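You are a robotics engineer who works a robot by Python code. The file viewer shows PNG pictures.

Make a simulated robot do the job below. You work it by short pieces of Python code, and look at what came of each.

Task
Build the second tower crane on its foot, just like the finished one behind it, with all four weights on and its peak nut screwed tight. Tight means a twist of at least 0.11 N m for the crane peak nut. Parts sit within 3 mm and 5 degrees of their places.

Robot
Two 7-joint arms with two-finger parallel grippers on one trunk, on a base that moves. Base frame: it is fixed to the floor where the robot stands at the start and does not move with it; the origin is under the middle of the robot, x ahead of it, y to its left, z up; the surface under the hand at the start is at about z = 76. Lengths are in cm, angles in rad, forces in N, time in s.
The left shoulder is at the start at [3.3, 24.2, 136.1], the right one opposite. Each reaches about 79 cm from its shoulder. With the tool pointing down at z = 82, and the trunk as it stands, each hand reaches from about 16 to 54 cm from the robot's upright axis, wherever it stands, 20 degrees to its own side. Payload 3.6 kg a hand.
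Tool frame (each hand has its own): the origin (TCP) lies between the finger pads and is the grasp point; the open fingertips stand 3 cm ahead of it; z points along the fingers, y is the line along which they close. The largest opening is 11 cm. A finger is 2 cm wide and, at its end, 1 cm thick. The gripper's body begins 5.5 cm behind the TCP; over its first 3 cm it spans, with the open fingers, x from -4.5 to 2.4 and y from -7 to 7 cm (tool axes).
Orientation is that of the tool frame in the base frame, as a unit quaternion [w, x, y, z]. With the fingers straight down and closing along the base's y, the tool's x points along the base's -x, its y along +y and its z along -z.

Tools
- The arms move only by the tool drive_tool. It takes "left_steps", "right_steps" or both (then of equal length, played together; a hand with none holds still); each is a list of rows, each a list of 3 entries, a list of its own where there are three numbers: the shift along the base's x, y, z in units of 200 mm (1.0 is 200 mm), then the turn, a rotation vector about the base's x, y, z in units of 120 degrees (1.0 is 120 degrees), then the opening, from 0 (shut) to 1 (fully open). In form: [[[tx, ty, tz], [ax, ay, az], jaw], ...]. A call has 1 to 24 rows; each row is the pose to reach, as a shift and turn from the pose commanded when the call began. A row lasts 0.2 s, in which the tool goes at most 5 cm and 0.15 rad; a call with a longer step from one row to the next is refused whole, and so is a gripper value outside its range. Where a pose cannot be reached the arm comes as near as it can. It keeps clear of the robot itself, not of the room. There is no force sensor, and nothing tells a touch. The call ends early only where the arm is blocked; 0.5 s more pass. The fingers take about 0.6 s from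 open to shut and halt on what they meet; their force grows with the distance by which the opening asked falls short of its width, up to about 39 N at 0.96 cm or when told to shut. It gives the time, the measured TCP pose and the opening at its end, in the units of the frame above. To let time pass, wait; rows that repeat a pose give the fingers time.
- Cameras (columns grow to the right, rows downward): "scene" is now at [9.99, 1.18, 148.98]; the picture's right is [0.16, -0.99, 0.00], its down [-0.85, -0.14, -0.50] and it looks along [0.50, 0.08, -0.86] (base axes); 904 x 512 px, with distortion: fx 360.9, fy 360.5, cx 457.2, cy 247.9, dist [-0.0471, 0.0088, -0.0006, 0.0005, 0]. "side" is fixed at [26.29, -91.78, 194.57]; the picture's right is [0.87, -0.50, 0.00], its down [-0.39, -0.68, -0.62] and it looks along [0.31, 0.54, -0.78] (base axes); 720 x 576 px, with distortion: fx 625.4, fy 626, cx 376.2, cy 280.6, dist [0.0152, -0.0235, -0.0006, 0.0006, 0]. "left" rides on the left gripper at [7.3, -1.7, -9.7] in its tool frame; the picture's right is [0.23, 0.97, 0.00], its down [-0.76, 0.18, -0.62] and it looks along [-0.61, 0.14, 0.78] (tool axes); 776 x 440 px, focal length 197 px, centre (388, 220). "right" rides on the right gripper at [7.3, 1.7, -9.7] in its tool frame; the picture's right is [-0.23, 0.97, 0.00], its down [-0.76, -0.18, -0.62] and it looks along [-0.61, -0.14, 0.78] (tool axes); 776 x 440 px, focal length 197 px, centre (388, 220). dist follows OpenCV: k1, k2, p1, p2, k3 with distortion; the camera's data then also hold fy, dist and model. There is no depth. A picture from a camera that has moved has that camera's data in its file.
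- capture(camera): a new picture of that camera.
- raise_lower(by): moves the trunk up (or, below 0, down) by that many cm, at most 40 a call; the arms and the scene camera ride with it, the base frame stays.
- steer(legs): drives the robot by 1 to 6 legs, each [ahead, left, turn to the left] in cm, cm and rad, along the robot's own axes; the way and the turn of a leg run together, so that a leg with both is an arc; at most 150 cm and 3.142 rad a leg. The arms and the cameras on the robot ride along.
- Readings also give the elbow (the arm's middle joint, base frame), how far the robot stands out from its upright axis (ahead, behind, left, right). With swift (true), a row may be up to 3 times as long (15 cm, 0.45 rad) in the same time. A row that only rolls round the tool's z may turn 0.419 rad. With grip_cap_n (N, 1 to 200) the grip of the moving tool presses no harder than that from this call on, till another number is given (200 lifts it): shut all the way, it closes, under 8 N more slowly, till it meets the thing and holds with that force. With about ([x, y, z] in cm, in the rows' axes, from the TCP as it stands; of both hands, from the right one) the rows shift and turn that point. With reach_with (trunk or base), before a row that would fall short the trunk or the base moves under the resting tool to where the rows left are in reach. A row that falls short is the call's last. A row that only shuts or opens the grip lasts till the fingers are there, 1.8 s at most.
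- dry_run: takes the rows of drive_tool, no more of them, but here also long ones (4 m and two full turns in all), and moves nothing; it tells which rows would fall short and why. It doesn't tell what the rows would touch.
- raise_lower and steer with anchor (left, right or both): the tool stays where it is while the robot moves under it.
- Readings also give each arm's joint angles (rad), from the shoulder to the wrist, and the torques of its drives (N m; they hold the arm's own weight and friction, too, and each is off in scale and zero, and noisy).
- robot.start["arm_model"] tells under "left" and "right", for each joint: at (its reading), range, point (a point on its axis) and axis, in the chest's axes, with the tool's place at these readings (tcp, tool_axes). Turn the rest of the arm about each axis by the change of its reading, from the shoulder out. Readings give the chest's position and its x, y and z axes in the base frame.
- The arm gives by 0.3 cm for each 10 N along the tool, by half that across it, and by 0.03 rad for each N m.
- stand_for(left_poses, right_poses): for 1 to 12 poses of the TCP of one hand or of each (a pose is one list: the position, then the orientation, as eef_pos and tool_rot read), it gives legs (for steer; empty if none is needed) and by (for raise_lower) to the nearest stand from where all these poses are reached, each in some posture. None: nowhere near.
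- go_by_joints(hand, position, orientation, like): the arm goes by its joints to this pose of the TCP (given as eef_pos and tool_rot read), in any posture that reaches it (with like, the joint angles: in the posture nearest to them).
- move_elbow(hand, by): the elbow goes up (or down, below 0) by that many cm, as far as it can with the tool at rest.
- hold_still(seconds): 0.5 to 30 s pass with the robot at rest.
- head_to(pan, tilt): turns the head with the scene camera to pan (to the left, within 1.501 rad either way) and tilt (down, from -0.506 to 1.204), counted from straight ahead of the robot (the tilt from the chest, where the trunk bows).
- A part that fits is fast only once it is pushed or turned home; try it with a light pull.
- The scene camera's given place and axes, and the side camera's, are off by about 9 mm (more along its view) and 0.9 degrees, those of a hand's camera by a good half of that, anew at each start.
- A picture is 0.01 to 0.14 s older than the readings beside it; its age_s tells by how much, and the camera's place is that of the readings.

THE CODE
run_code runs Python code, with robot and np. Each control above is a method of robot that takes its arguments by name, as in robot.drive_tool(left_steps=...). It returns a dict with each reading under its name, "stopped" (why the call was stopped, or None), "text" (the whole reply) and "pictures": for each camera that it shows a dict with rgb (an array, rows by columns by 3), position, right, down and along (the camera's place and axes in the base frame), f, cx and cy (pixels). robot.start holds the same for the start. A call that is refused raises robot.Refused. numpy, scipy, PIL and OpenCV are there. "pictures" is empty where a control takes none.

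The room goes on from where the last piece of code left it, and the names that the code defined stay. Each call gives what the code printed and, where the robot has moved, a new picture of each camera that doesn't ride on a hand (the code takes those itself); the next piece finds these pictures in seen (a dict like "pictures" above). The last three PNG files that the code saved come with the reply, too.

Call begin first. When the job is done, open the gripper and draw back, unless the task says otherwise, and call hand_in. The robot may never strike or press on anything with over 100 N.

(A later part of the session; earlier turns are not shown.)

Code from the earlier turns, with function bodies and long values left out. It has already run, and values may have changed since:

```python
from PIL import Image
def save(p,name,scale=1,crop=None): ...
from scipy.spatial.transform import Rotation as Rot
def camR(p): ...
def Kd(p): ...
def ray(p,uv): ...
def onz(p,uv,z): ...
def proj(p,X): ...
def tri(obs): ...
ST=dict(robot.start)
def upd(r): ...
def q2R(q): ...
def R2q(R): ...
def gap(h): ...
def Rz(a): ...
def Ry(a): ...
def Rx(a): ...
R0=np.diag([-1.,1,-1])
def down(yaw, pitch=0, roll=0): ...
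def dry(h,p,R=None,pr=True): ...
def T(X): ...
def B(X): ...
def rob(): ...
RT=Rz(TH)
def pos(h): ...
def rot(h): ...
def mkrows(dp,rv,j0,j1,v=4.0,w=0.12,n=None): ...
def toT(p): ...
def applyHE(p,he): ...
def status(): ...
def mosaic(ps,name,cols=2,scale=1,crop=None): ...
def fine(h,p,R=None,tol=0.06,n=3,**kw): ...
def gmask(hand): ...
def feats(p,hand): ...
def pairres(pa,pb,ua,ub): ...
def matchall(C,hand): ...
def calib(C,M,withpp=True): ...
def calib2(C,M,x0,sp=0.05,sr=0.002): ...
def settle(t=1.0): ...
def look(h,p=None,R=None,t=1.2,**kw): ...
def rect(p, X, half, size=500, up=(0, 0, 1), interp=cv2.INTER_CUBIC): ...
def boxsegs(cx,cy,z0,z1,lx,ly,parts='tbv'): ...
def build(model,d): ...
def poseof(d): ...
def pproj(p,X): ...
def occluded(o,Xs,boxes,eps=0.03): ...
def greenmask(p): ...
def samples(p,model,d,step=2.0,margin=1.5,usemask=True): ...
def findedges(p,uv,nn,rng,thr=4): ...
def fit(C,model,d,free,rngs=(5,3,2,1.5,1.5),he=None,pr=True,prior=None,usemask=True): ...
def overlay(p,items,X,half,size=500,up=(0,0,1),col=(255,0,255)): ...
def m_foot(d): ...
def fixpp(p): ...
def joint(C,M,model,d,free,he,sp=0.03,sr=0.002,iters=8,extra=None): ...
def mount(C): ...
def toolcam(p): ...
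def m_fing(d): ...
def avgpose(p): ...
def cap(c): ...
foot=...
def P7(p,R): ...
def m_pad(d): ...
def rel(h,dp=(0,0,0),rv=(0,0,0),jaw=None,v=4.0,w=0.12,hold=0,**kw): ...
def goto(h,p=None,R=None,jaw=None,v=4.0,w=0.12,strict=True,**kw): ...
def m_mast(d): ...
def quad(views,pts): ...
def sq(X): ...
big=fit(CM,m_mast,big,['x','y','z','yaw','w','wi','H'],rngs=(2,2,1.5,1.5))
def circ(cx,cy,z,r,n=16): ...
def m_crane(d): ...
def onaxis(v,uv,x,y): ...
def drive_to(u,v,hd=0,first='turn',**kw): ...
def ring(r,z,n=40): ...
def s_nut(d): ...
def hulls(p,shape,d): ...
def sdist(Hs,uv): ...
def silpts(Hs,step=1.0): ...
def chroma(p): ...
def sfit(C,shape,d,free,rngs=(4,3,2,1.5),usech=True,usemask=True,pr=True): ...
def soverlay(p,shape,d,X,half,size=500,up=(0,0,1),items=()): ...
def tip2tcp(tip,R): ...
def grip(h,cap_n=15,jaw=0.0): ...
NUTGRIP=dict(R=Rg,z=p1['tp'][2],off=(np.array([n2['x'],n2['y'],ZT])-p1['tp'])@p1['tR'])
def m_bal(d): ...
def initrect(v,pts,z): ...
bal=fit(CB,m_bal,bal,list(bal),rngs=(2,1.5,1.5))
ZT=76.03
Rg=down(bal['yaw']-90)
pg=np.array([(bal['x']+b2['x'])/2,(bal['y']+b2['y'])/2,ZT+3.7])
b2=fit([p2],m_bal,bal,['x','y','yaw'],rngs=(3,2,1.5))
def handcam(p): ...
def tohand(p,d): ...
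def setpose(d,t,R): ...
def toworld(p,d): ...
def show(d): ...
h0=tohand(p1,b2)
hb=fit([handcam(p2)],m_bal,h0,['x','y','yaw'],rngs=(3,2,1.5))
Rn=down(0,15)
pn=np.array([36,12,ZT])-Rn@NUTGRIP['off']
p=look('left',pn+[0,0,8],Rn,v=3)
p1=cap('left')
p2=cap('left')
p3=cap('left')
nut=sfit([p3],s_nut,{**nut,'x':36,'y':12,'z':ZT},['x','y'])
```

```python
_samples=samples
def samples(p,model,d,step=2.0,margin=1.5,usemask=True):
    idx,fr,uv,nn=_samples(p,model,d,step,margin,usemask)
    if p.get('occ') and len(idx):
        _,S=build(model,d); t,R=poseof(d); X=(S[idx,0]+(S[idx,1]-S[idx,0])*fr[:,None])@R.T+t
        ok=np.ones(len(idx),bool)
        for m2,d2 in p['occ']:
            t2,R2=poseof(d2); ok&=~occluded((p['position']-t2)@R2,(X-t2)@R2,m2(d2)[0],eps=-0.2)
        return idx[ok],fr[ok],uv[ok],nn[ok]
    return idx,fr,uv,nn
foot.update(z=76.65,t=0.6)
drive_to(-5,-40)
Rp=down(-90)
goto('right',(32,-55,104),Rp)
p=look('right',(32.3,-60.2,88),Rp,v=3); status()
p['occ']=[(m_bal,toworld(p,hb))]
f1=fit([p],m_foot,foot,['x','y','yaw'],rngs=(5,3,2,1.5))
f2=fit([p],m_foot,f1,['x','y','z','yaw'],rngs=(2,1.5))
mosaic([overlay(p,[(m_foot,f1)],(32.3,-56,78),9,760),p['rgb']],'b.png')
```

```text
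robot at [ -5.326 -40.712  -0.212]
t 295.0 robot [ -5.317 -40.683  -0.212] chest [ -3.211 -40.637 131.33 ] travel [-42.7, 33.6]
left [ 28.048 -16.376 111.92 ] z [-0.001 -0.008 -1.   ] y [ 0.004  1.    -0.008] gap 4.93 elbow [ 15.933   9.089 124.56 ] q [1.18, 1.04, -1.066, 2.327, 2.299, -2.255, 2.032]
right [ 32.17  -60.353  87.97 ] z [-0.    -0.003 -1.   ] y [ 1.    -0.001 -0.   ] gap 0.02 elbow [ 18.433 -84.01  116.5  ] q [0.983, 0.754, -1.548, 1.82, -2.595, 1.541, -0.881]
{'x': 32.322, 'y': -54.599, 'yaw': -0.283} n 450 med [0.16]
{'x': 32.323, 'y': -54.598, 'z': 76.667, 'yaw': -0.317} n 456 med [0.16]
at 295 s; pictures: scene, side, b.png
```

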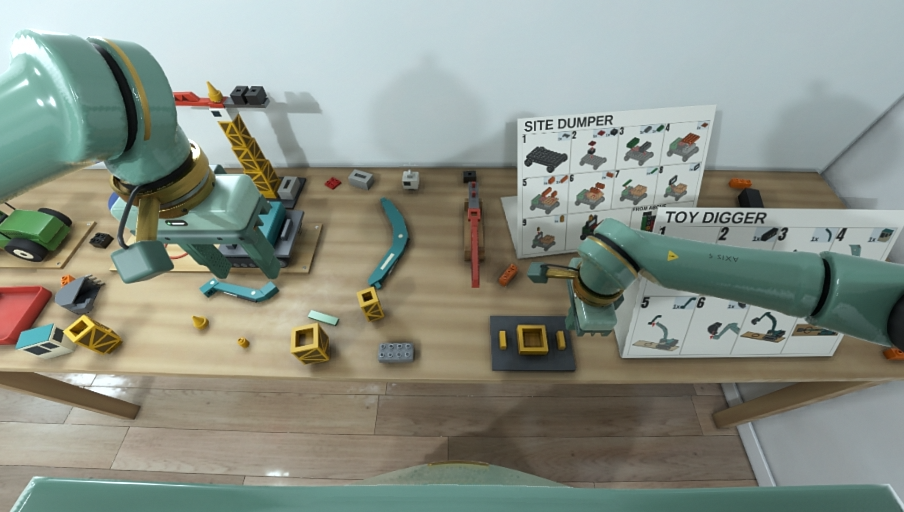

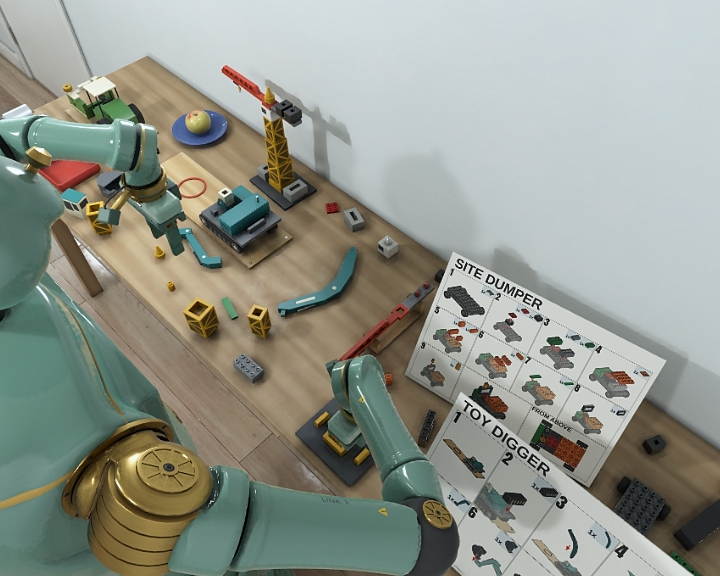

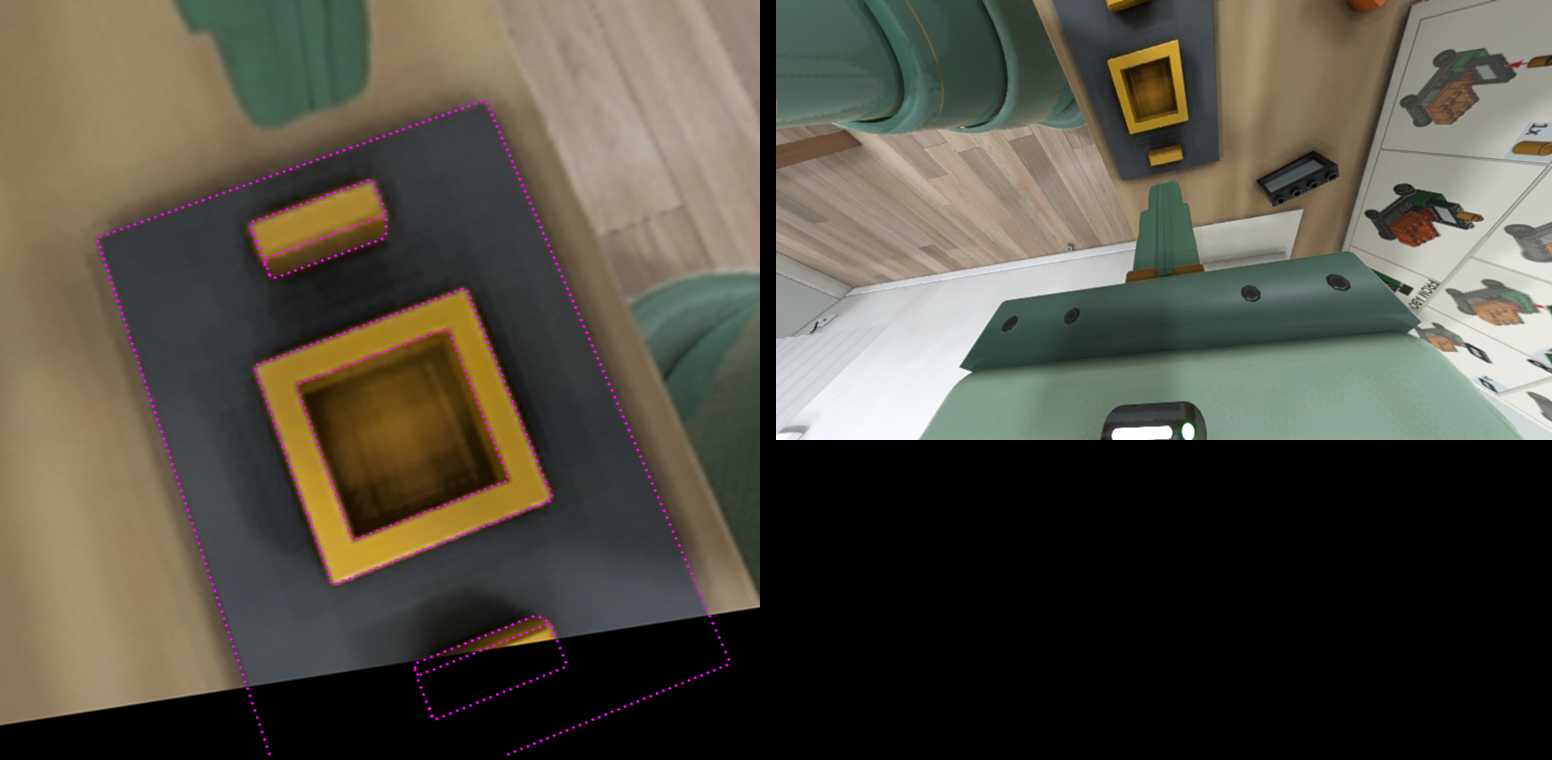

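```python
pl=p
goto('right',(30,-56,110),down(-40))
LK=[]
for pan,tilt in [(-0.6,1.15),(0.0,1.2),(0.7,1.15)]:
    upd(robot.head_to(pan=pan,tilt=tilt)); LK.append(cap('scene'))
upd(robot.head_to(pan=0,tilt=0.95))
settle(0.5); pr=cap('right'); plf=cap('left')
mosaic(LK,'a.png'); mosaic([pr,plf],'b.png'); save(pl,'c.png',6,(240,210,360,280))
print(ST['right_joint torques'])
```

```text
[11.48, 0.8, 5.61, -0.39, 0.11, 0.0, 0.06]
at 303 s; pictures: scene, side, a.png, b.png, c.png
```

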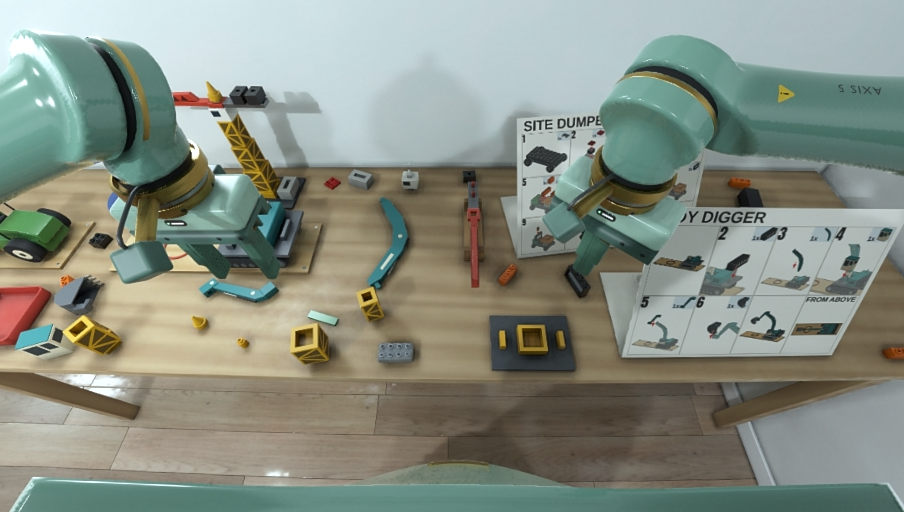

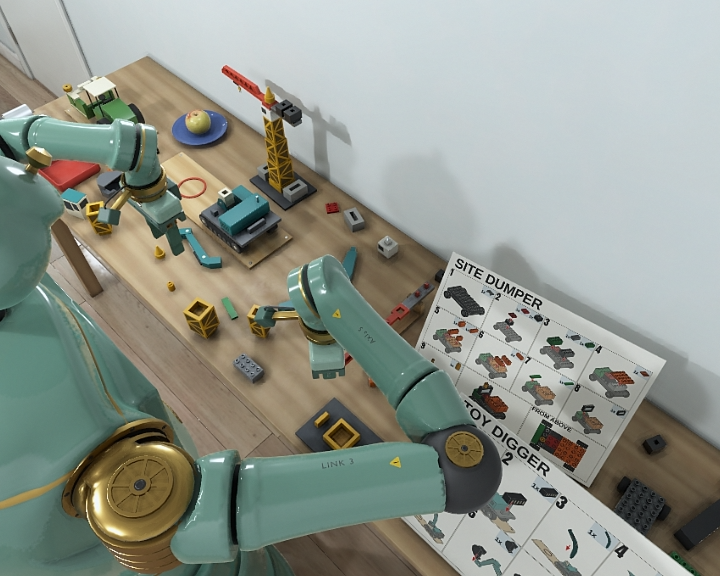

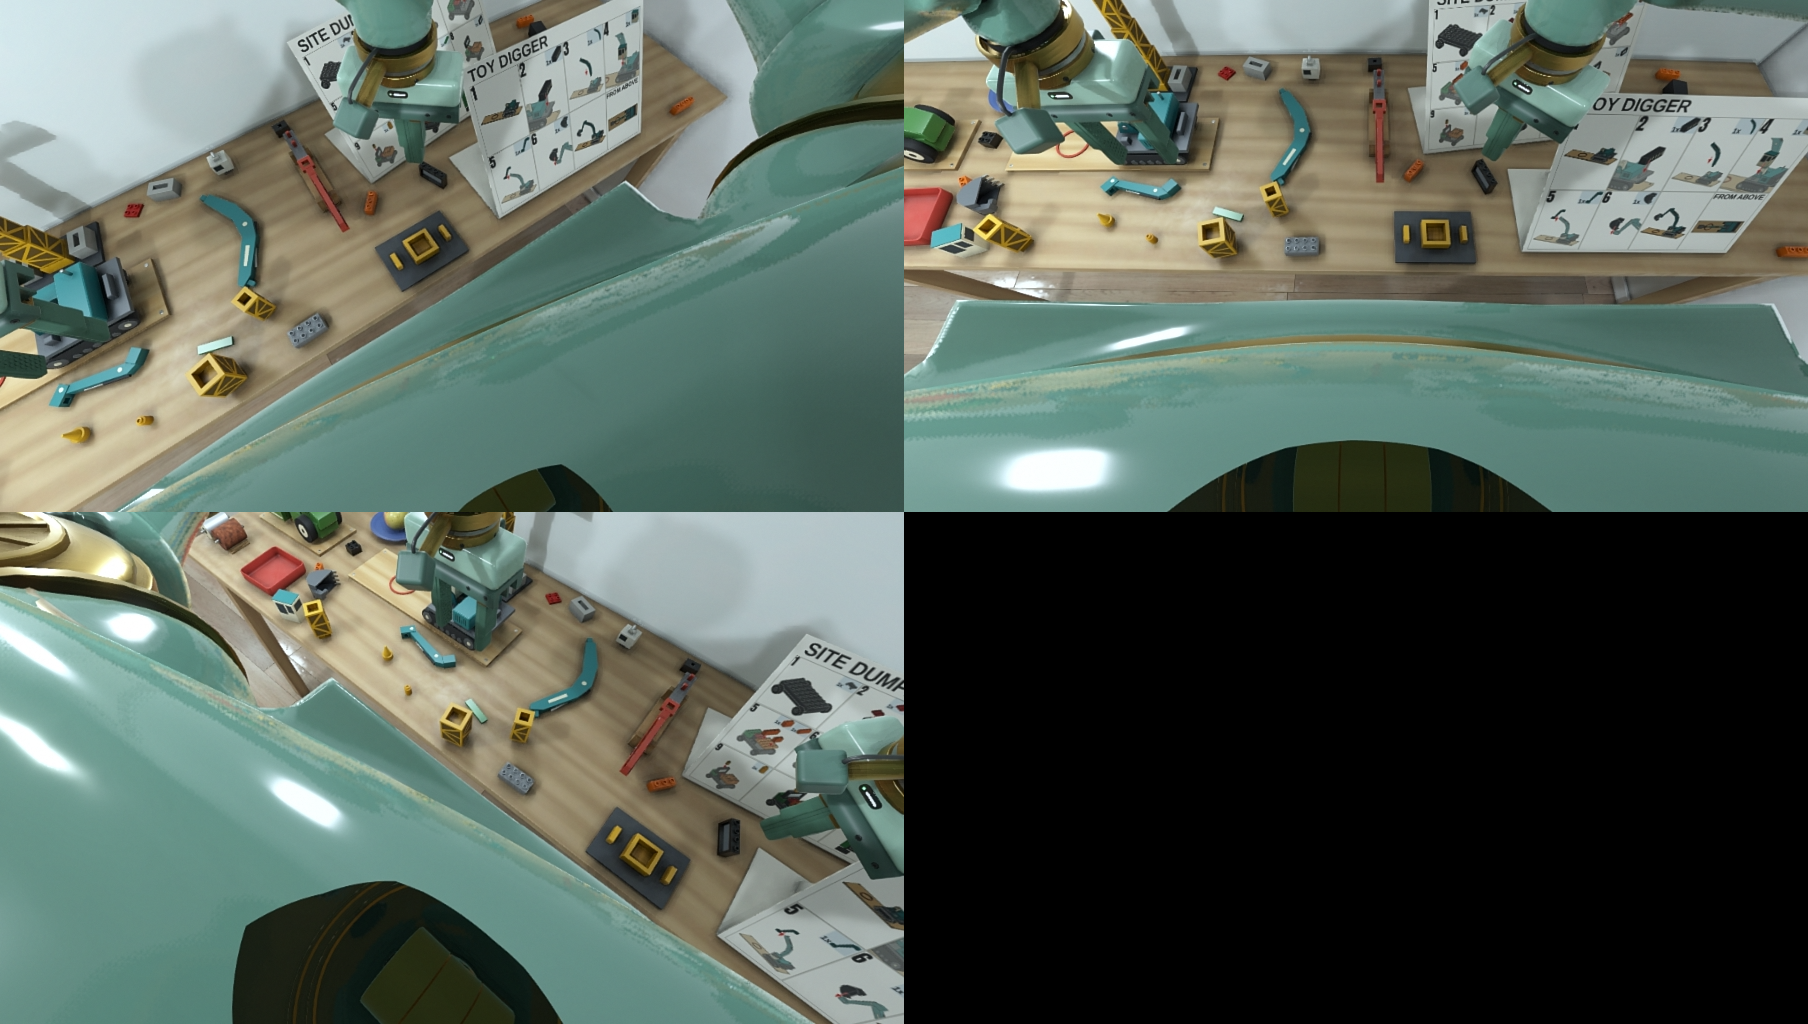

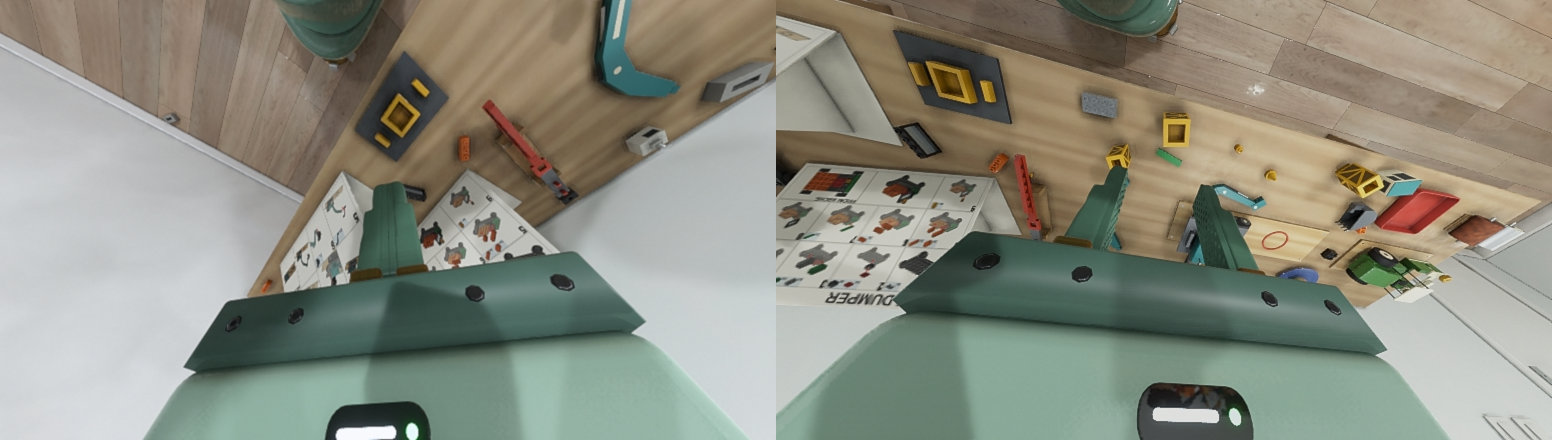

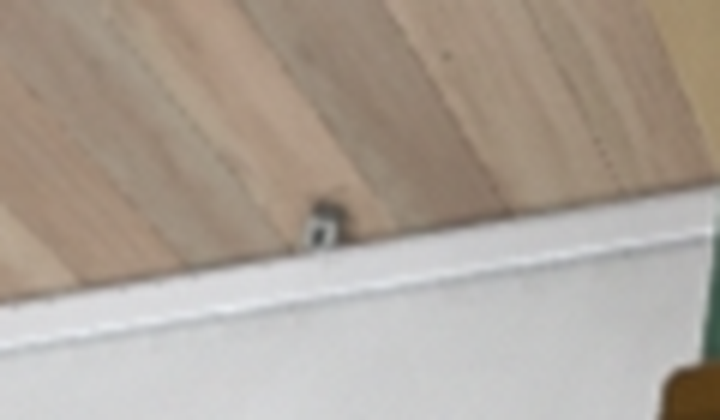

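```python
X,e=tri([(pl,(240+322/6,210+228/6)),(pr,(170,118))]); print(X,e, onz(pl,(240+322/6,210+228/6),2),onz(pr,(170,118),2))
XB=onz(pr,(170,118),2)
for z in (4,6,8,10,12,15):
    for h in ('right',):
        try: r=robot.stand_for(**{h+'_poses':[P7((-40,-100,z),down(-90))]}); print(z,h,r['text'])
        except Exception as ex: print(z,ex)
r=dry('right',(0,-70,5),down(-40))
mosaic([rect(pl,XB,12,500),rect(pr,XB,12,500)],'a.png')
```

```text
[ -53.263 -139.371    0.147] [array([-0.2, -0.2]), array([0.1, 0.4])] [ -51.553 -137.918    2.   ] [ -52.102 -137.787    2.   ]
4 right legs: None
by: None
6 right legs: None
by: None
8 right legs: None
by: None
10 right legs: None
by: None
12 right legs: None
by: None
15 right legs: [[-52.5, -30.0, 0.0]]
by: -40.0
right hand would fall short: row 13, 14, 15, 16, 17, 18, 19, 20, 21, 22, 23, 24 (row 13: the arm is stretched; short by 0.9 cm and 0.0 rad; no clear posture reaches the last pose from here; with reach_with the robot looks for a place from which the rows are in reach)
at 303 s; pictures: scene, side, a.png
```

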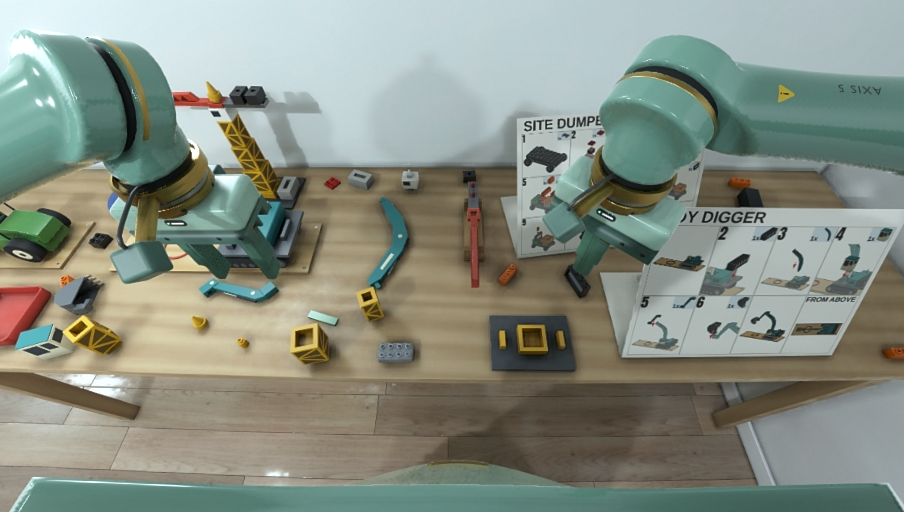

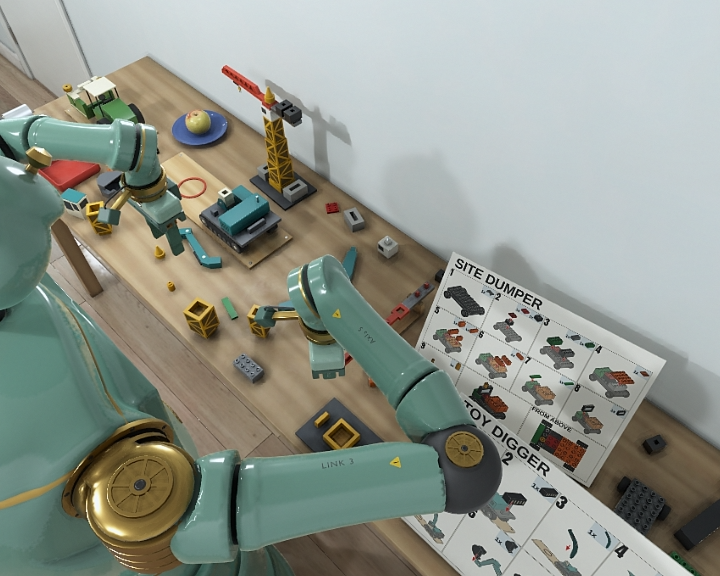

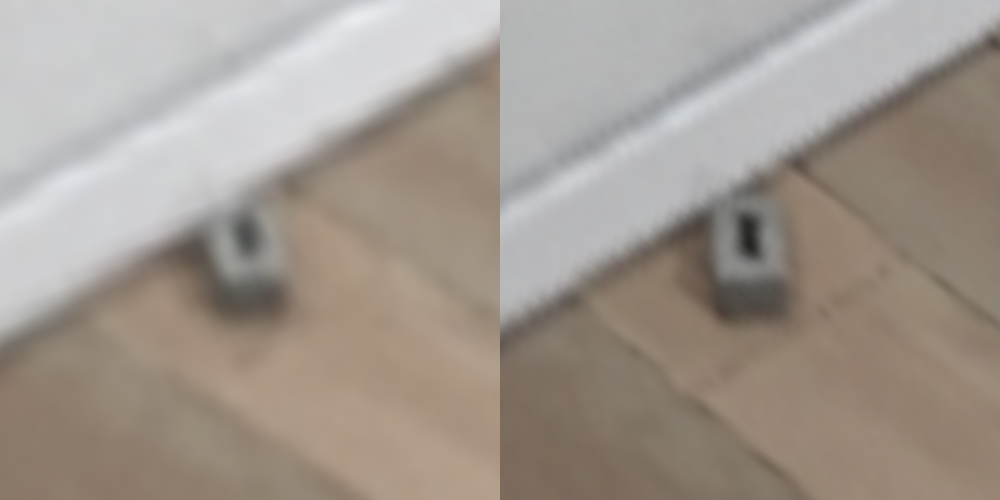

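```python
import os
fs=sorted(os.listdir('.'),key=lambda f:os.path.getmtime(f)); print(len(fs),fs[-40:])
```

```text
13 ['now.json', 'printed.txt', 'l.png', 'r.png', 's.png', 'b.png', 'c.png', 'a.png', '.new', '.shown', '.mark', 'pics', '.link']
at 303 s; pictures: none, as the robot has not moved
```

```python
fs=sorted(os.listdir('pics'),key=lambda f:os.path.getmtime('pics/'+f)); print(len(fs),fs[-30:])
```

```text
354 ['034_scene.json', '096_right.json', '305_left.png', '286_scene.json', '120_right.png', '038_right.json', '048_right.json', '034_side.png', '379_side.png', '249_side.png', '152_right.json', '344_scene.json', '244_left.png', '235_scene.json', '072_right.png', '336_side.png', '133_right.png', '144_right.json', '001_scene.json', '259_scene.json', '235_side.json', '025_right.png', '255_left.json', '046_right.json', '000_right.json', '000_side.png', '126_right.png', '031_right.json', '012_scene.json', '069_right.png']
at 303 s; pictures: none, as the robot has not moved
```

```python
fs=sorted(f for f in os.listdir('pics') if f.endswith('.png')); print(fs[-32:])
sc=[f for f in fs if 'scene' in f][-10:]
mosaic([np.array(Image.open('pics/'+f).convert('RGB')) for f in sc],'a.png',5,2,(580,170,740,310)); print(sc)
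```

```text
['322_right.png', '323_scene.png', '323_side.png', '326_right.png', '327_scene.png', '327_side.png', '332_right.png', '335_right.png', '336_scene.png', '336_side.png', '339_right.png', '342_right.png', '344_scene.png', '344_side.png', '348_left.png', '353_left.png', '356_left.png', '359_left.png', '361_scene.png', '361_side.png', '366_right.png', '367_scene.png', '367_side.png', '370_scene.png', '372_scene.png', '374_scene.png', '377_right.png', '378_left.png', '379_scene.png', '379_side.png', '387_scene.png', '387_side.png']
['327_scene.png', '336_scene.png', '344_scene.png', '361_scene.png', '367_scene.png', '370_scene.png', '372_scene.png', '374_scene.png', '379_scene.png', '387_scene.png']
at 303 s; pictures: a.png
```

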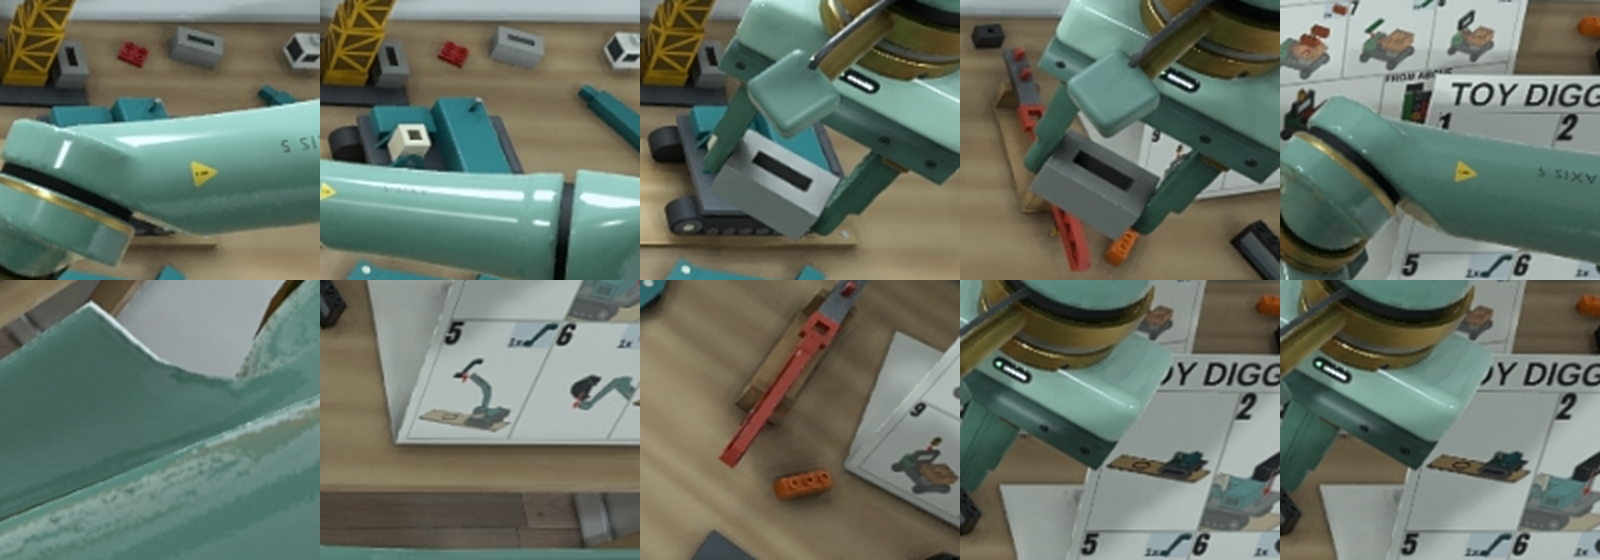

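```python
LOG=[]
_upd=upd
def upd(r):
    _upd(r)
    if 'time_s' in r: LOG.append((r['time_s'],r['left_finger_gap'],r['right_finger_gap']))
    return r
goto('right',(28,-58,112),down(0),jaw=0.7)
drive_to(-3,0)
big['H']=6.8
Rg=down(big['yaw'])
C=[look('right',(30,-14,96),Rg)]
C.append(look('right',(big['x'],big['y'],89.5),Rg,v=3))
big=fit(C,m_mast,big,['x','y','z','yaw','w','wi'],rngs=(3,2,1.5))
big=fit(C,m_mast,big,['x','y','z','yaw','w','wi','H'],rngs=(1.5,1.5))
pg=np.array([big['x'],big['y'],big['z']-0.5])
p=look('right',pg,down(big['yaw']),v=1.5)
b2=fit([p],m_mast,big,['x','y','yaw'],rngs=(2,1.5)); print(p['tp'])
for c in (5,12,25,200):
    grip('right',c); settle(1.5); print(c,gap('right'))
p2=cap('right')
mosaic([overlay(q,[(m_mast,b2)],(big['x'],big['y'],82),6,500) for q in (C[1],p,p2)],'b.png',3)
```

```text
robot at [-2.879  0.023 -0.327]
{'x': 30.058, 'y': -13.489, 'z': 84.038, 'yaw': 12.756, 'w': 4.709, 'wi': 3.087} n 356 med [0.25 0.19]
{'x': 30.058, 'y': -13.489, 'z': 84.035, 'yaw': 12.799, 'w': 4.709, 'wi': 3.088, 'H': 6.859} n 354 med [0.24 0.19]
{'x': 30.063, 'y': -13.53, 'yaw': 13.112} n 299 med [0.2]
[ 30.117 -13.67   83.532]
gap 4.69
5 4.69
gap 4.69
12 4.69
gap 4.65
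25 4.65
gap 4.62
200 4.62
at 330 s; pictures: scene, side, b.png
```

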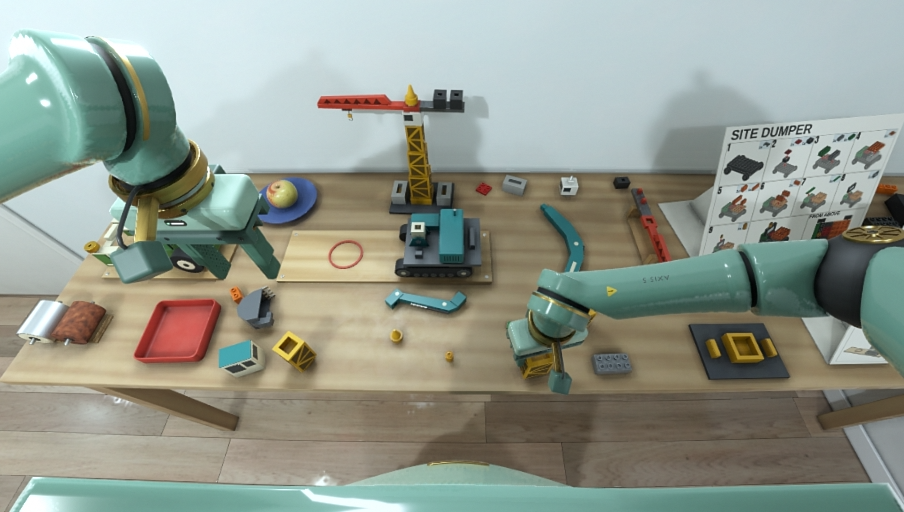

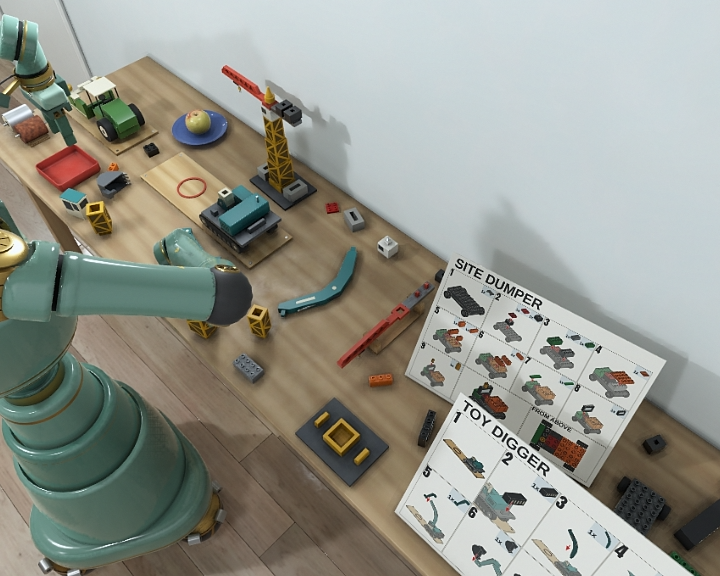

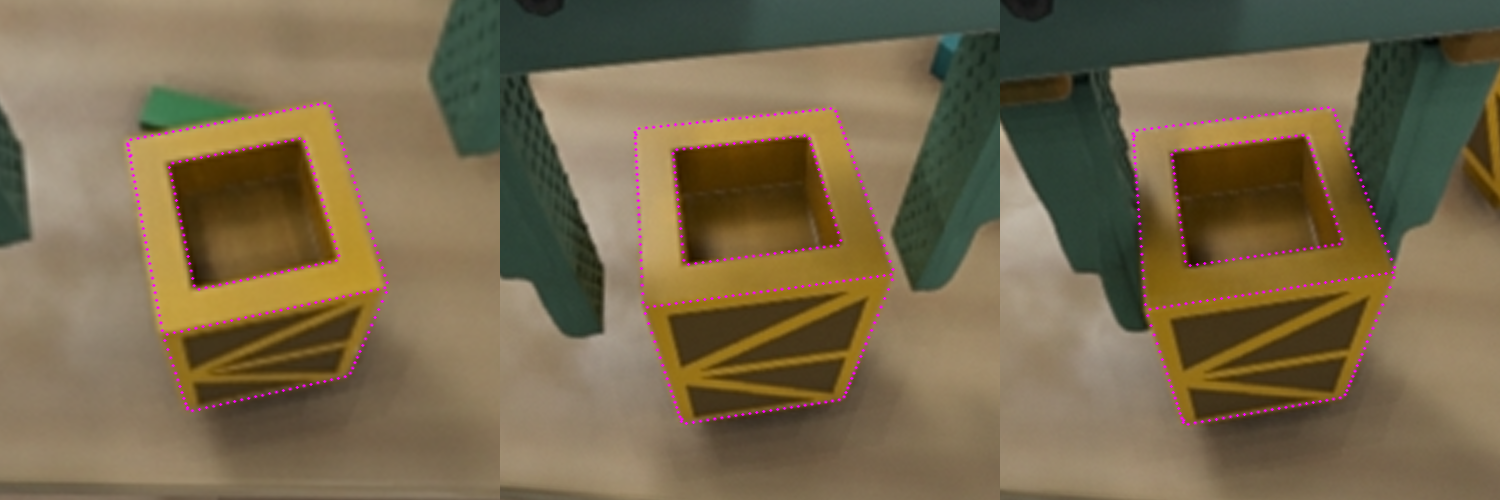

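```python
hm=tohand(p2,b2); hm=fit([handcam(p2)],m_mast,hm,['x','y','yaw'],rngs=(2,1.5))
pg0=pos('right'); Rg0=rot('right')
rel('right',(0,0,1.2),v=1)
def chk(tag):
    settle(0.8); q=cap('right'); print(tag,gap('right'),end=' '); fit([handcam(q)],m_mast,hm,['x','y','z','yaw','rx','ry'],rngs=(2,1.5))
chk('lift'); settle(20); chk('20s')
rel('right',rv=(0,0,-0.9)); chk('turn'); rel('right',rv=(0,0,0.9)); chk('back')
drive_to(-3,5); chk('drive'); drive_to(-3,0); chk('drive')
rel('left',(0,0,2),jaw=0.6); rel('right',(0,0,0.01)); chk('other')
print(LOG[-20:])
```

```text
{'x': -0.111, 'y': 0.013, 'yaw': 0.287} n 281 med [0.23]
lift 4.62 {'x': -0.058, 'y': -0.001, 'z': 0.497, 'yaw': -0.229, 'rx': -0.126, 'ry': -0.308} n 282 med [0.27]
20s 4.62 {'x': -0.061, 'y': 0.001, 'z': 0.501, 'yaw': -0.285, 'rx': -0.154, 'ry': -0.334} n 283 med [0.28]
turn 4.62 {'x': -0.068, 'y': -0.009, 'z': 0.508, 'yaw': -0.13, 'rx': -0.238, 'ry': -0.932} n 278 med [0.22]
back 4.62 {'x': -0.054, 'y': 0.0, 'z': 0.496, 'yaw': -0.322, 'rx': -0.197, 'ry': -0.283} n 284 med [0.27]
robot at [-3.343  4.661 -0.442]
drive 4.62 {'x': -0.08, 'y': 0.007, 'z': 0.529, 'yaw': -0.018, 'rx': -0.105, 'ry': -0.329} n 268 med [0.25]
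robot at [-2.876 -0.104 -0.155]
drive 4.62 {'x': -0.051, 'y': 0.0, 'z': 0.494, 'yaw': -0.339, 'rx': -0.187, 'ry': -0.235} n 281 med [0.26]
other 4.62 {'x': -0.066, 'y': 0.002, 'z': 0.506, 'yaw': -0.134, 'rx': -0.141, 'ry': -0.339} n 280 med [0.26]
[(325.4, 4.93, 4.65), (326.9, 4.93, 4.65), (327.8, 4.93, 4.62), (328.4, 4.93, 4.62), (329.9, 4.93, 4.62), (330.8, 4.93, 4.62), (331.6, 4.93, 4.62), (351.6, 4.93, 4.62), (352.4, 4.93, 4.62), (354.3, 4.93, 4.62), (355.1, 4.93, 4.62), (357.2, 4.93, 4.62), (358.0, 4.93, 4.62), (359.5, 4.93, 4.62), (360.3, 4.93, 4.62), (361.9, 4.93, 4.62), (362.7, 4.93, 4.62), (363.4, 6.65, 4.62), (363.7, 6.65, 4.62), (364.5, 6.65, 4.62)]
at 365 s; pictures: scene, side
```

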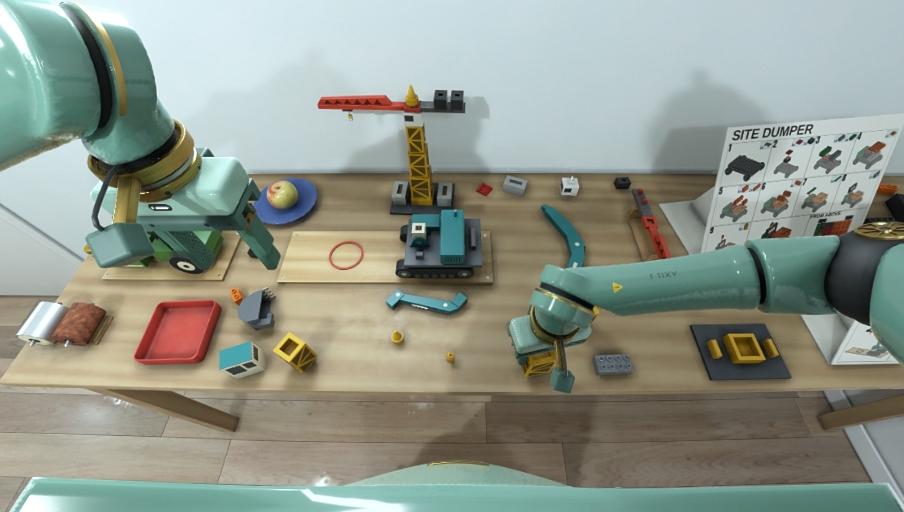

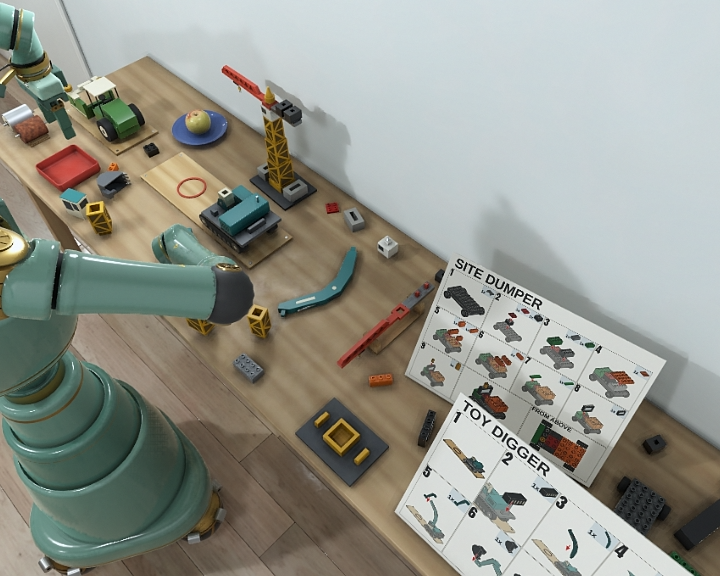

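```python
goto('right',pg0+[0,0,0.3],Rg0,v=1); settle(0.5); goto('right',pg0,Rg0,v=0.3); settle(0.5)
rel('right',jaw=0.7,hold=3); rel('right',(0,0,8),v=2.5); settle(); p=cap('right')
big=fit([p],m_mast,big,['x','y','yaw'],rngs=(4,2,1.5))
goto('right',(30,-20,112),down(0)); goto('left',(30,20,112),down(0))
upd(robot.steer(legs=[[-47,0,0]])); print(rob())
upd(robot.head_to(pan=-1.4,tilt=0.6)); a=cap('scene')
upd(robot.head_to(pan=1.4,tilt=0.6)); b=cap('scene')
drive_to(-50,-30,-90)
upd(robot.head_to(pan=-1.2,tilt=0.6)); c=cap('scene')
upd(robot.head_to(pan=0,tilt=0.9))
mosaic([a,b,c],'a.png'); status()
```

```text
{'x': 30.036, 'y': -13.533, 'yaw': 13.197} n 186 med [0.18]
[-49.965   0.95   -0.384]
robot at [-50.348 -29.854 -90.797]
t 393.3 robot [-50.343 -29.835 -90.797] chest [-50.408 -32.408 131.09 ] travel [-42.4, 33.9]
left [-31.117 -63.162 111.96 ] z [-0.004 -0.005 -1.   ] y [ 1.    -0.006 -0.004] gap 6.65 elbow [ -3.851 -55.761 124.83 ] q [1.286, 0.904, -1.182, 2.349, 2.306, -2.255, 2.215]
right [-70.891 -62.568 111.85 ] z [-0.006  0.005 -1.   ] y [ 1.    -0.001 -0.006] gap 7.73 elbow [-98.631 -53.804 132.57 ] q [1.719, 0.941, -1.672, 2.335, -2.131, 1.836, -2.342]
at 393 s; pictures: scene, side, a.png
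```

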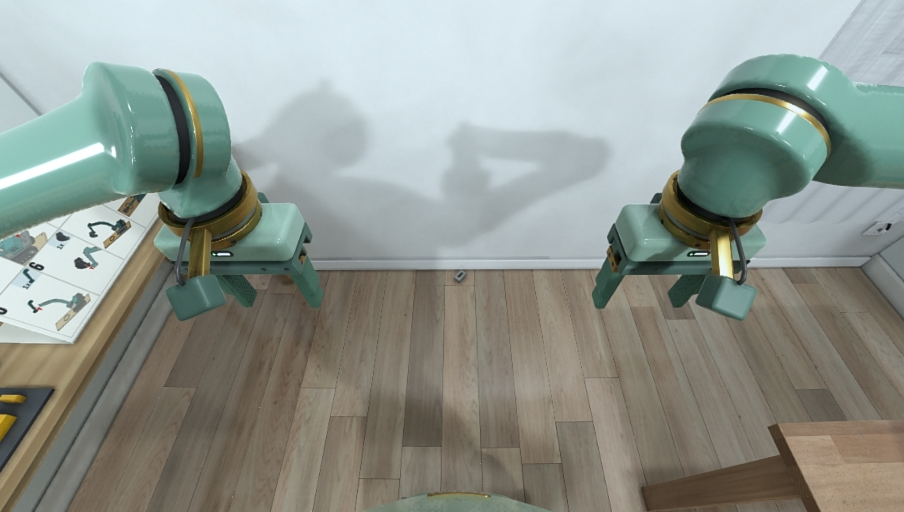

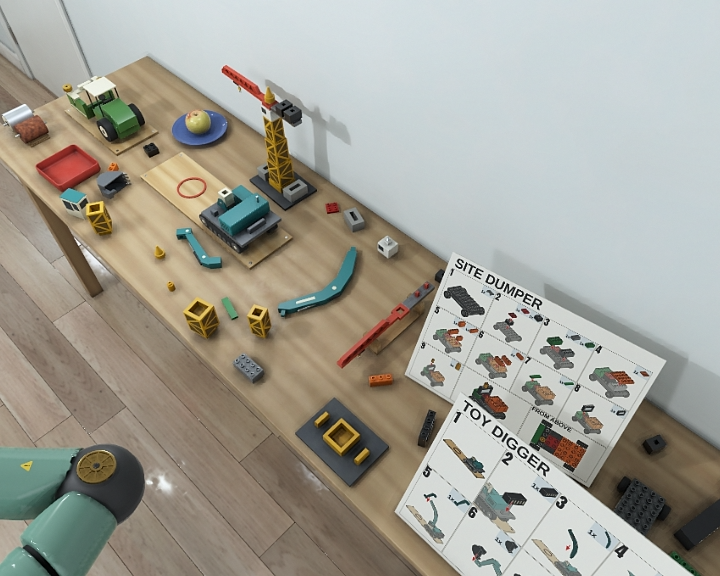

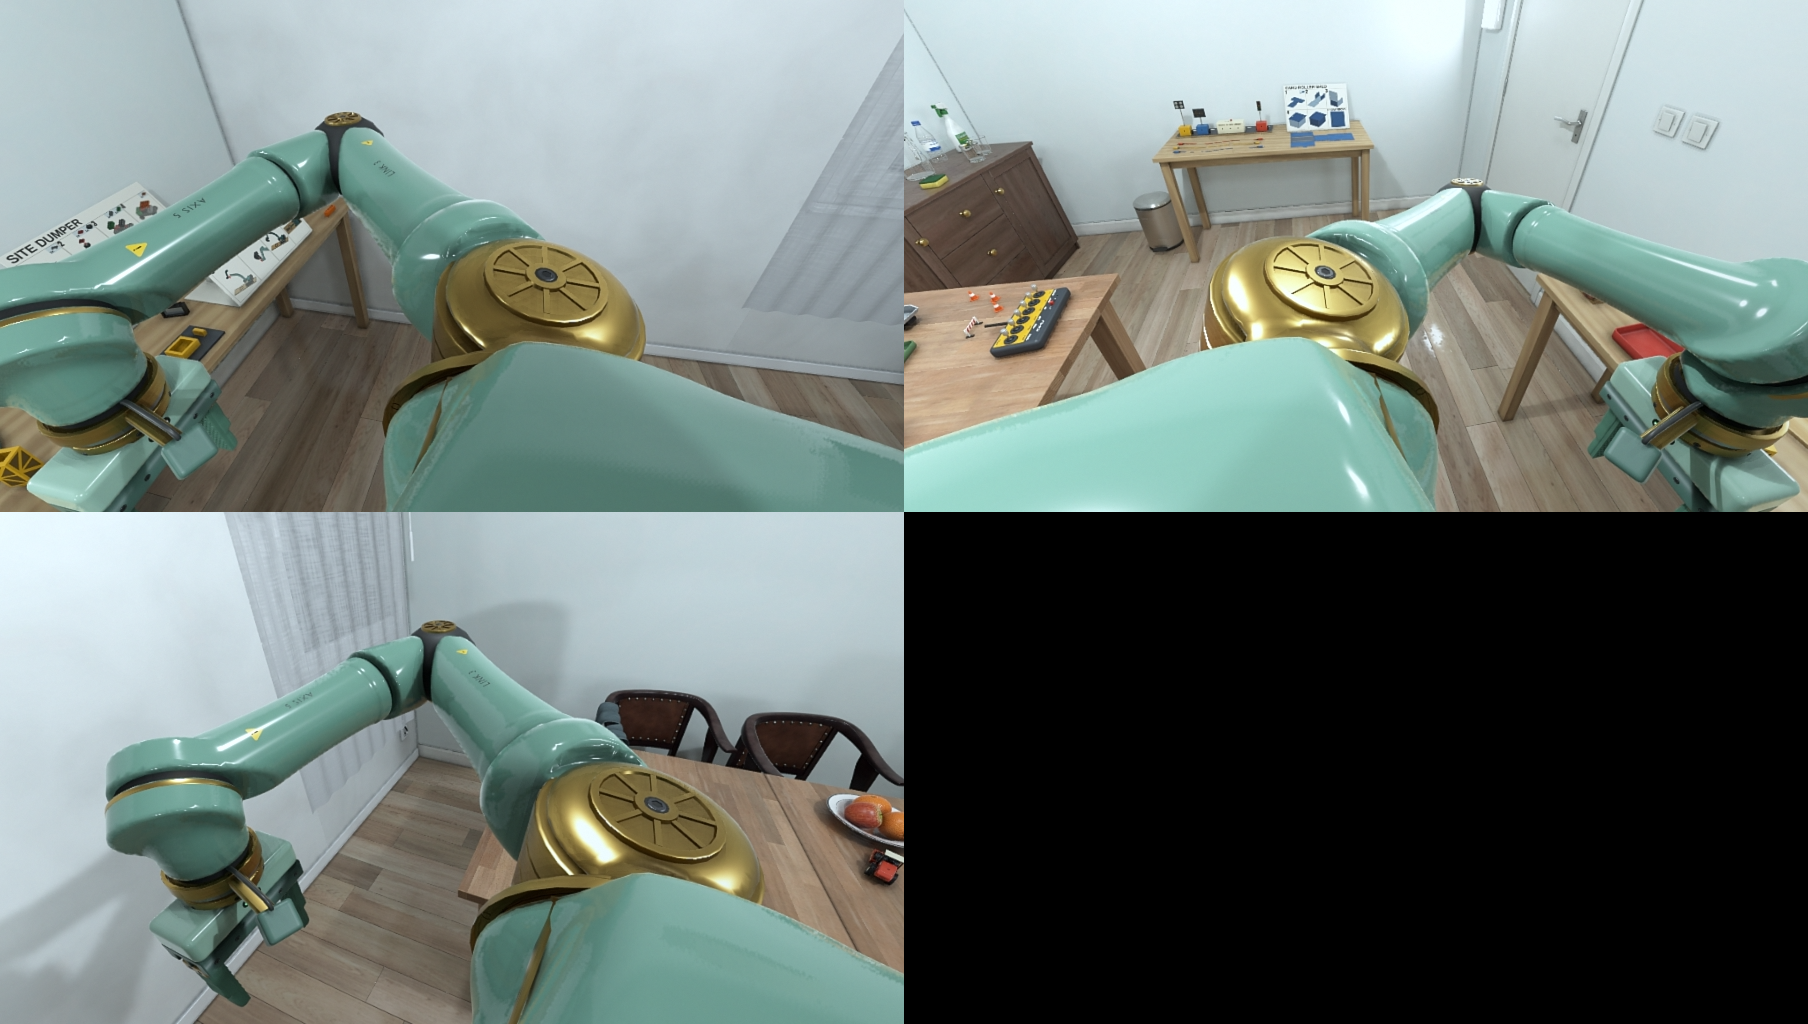

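```python
S=toT(seen['scene'])
print('dining corner',onz(S,(768,427),75),'leg',onz(S,(646,495),0),'edge',onz(S,(806,510),75))
print('dining far corner',onz(b,(1118-904,274),75),onz(b,(1020-904,412),75))
print('wall',onz(S,[(330,269),(600,268),(860,266)],0),'skirt top',onz(S,(460,260),0))
print('ballast',onz(S,(460,276),1.5))
goto('left',(-30,-58,108),down(-90)); goto('right',(-70,-58,108),down(-90))
drive_to(-45,-80,-90)
r=upd(robot.raise_lower(by=-30)); status()
```

```text
dining corner [-107.577  -55.11    75.   ] leg [-114.73  -49.14    0.  ] edge [-107.247  -42.532   75.   ]
dining far corner [-107.309  114.267   75.   ] [-111.088   65.171   75.   ]
wall [[  10.58  -144.68     0.   ]
 [-122.602 -143.397    0.   ]
 [-259.663 -142.057    0.   ]] skirt top [ -53.556 -149.356    0.   ]
ballast [ -53.347 -138.742    1.5  ]
>> ['left hand out of reach, approached as far as the arm can: row 2 (row 2: joint 4 at its end (1 is at the shoulder); short by 0.6 cm and 0.0 rad)']
robot at [-45.273 -80.668 -90.224]
t 405.8 robot [-45.267 -80.649 -90.224] chest [-45.443 -93.196 101.3  ] travel [-12.4, 63.9]
left [ -24.553 -111.535   71.93 ] z [ 0.001  0.292 -0.956] y [1.    0.008 0.004] gap 6.65 elbow [   3.576 -111.571   90.84 ] q [1.339, 1.021, -1.417, 2.505, 2.072, -2.004, 2.149]
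right [ -64.546 -111.522   72.2  ] z [-0.003  0.27  -0.963] y [ 1.     0.006 -0.001] gap 7.73 elbow [ -93.029 -114.285   94.39 ] q [1.642, 0.937, -1.738, 2.506, -2.269, 1.78, -2.131]
at 406 s; pictures: scene, side
```

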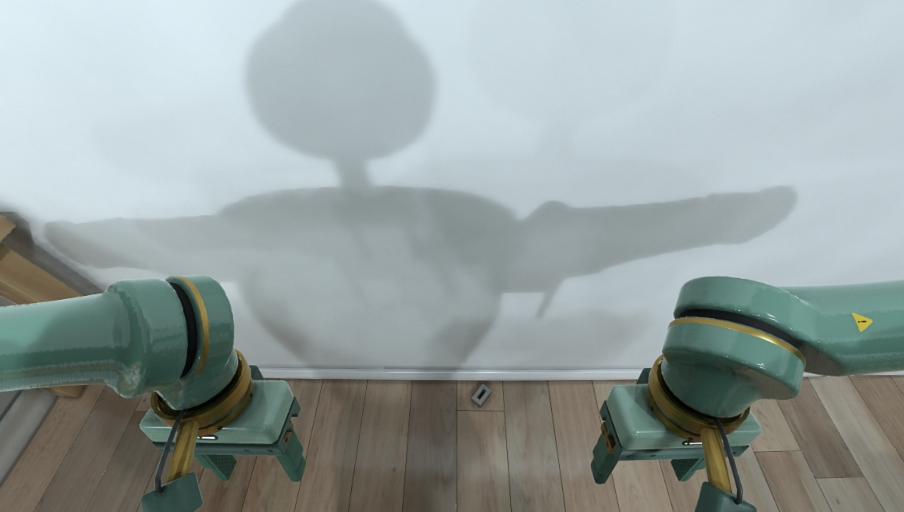

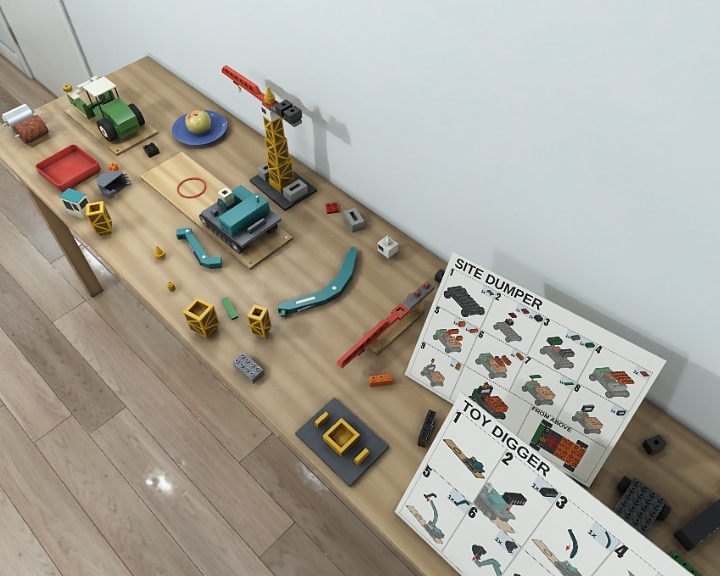

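```python
r=upd(robot.raise_lower(by=-13)); print(r['text'][-400:]); status()
print(T(cap('scene')['position']*0), cap('scene')['position'])
Rch=RT.T@np.array(ST['chest axes']).T; ch=T(ST['chest position'])
for h,s in(('left',1),('right',-1)): print(h,'shoulder',ch+Rch@np.array([1.94,s*24.17,0.03]))
goto('right',(-72,-112,40),down(-90))
status()
for u,v in [(-72,-104),(-72,-110),(-76,-104),(-66,-110),(-56,-115)]:
    for z in (8,10,12,14):
        r=dry('right',(u,v,z),down(-90),pr=False); print(u,v,z,r['text'][:200])
        if 'every row' in r['text']: break
```

```text
2, -0.07]
right_elbow: [-54.32, -141.39, 78.43]
right hand out of reach, approached as far as the arm can: row 1
trunk travel left (down, up): [0.0, 76.3]
robot x, y, heading: [-19.71, -90.36, -1.278]
stands out: [46.8, 31.9, 55.6, 54.2]
chest position: [-14.38, -108.34, 88.75]
chest axes: [[0.2439, -0.8213, -0.5158], [0.9586, 0.2847, 0.0], [0.1468, -0.4944, 0.8567]]
head pan, tilt: [0.002, 0.901]
t 408.0 robot [-45.267 -80.649 -90.224] chest [-45.427 -99.402  88.75 ] travel [0.0, 76.3]
left [ -24.646 -112.113   56.89 ] z [ 0.005  0.46  -0.888] y [1.    0.008 0.01 ] gap 6.65 elbow [   3.702 -116.221   76.75 ] q [1.464, 1.028, -1.543, 2.512, 2.04, -1.915, 2.117]
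right [ -64.62  -111.865   56.98 ] z [-0.     0.444 -0.896] y [1.    0.006 0.002] gap 7.73 elbow [ -93.285 -119.33    78.43 ] q [1.66, 0.935, -1.747, 2.51, -2.257, 1.773, -2.124]
[0. 0. 0.] [ -45.543 -113.975  100.74 ]
left shoulder [ -21.272 -101.273   87.775]
right shoulder [ -69.61  -100.886   87.775]
>> ['right hand out of reach, approached as far as the arm can: row 4 (row 4: joint 5 at its end (1 is at the shoulder); short by 0.7 cm and 0.017 rad)']
goto right off 4.56 0.113 [ -70.077 -111.859   44.13 ]
Traceback (most recent call last):
  File "code50", line 6, in <module>
    goto('right',(-72,-112,40),down(-90))
    ~~~~^^^^^^^^^^^^^^^^^^^^^^^^^^^^^^^^^
  File "code21", line 23, in goto
    if strict and (e>1.2 or ea>0.06): raise RuntimeError('fell short')
                                      ^^^^^^^^^^^^^^^^^^^^^^^^^^^^^^^^
RuntimeError: fell short
at 409 s; pictures: scene, side
```

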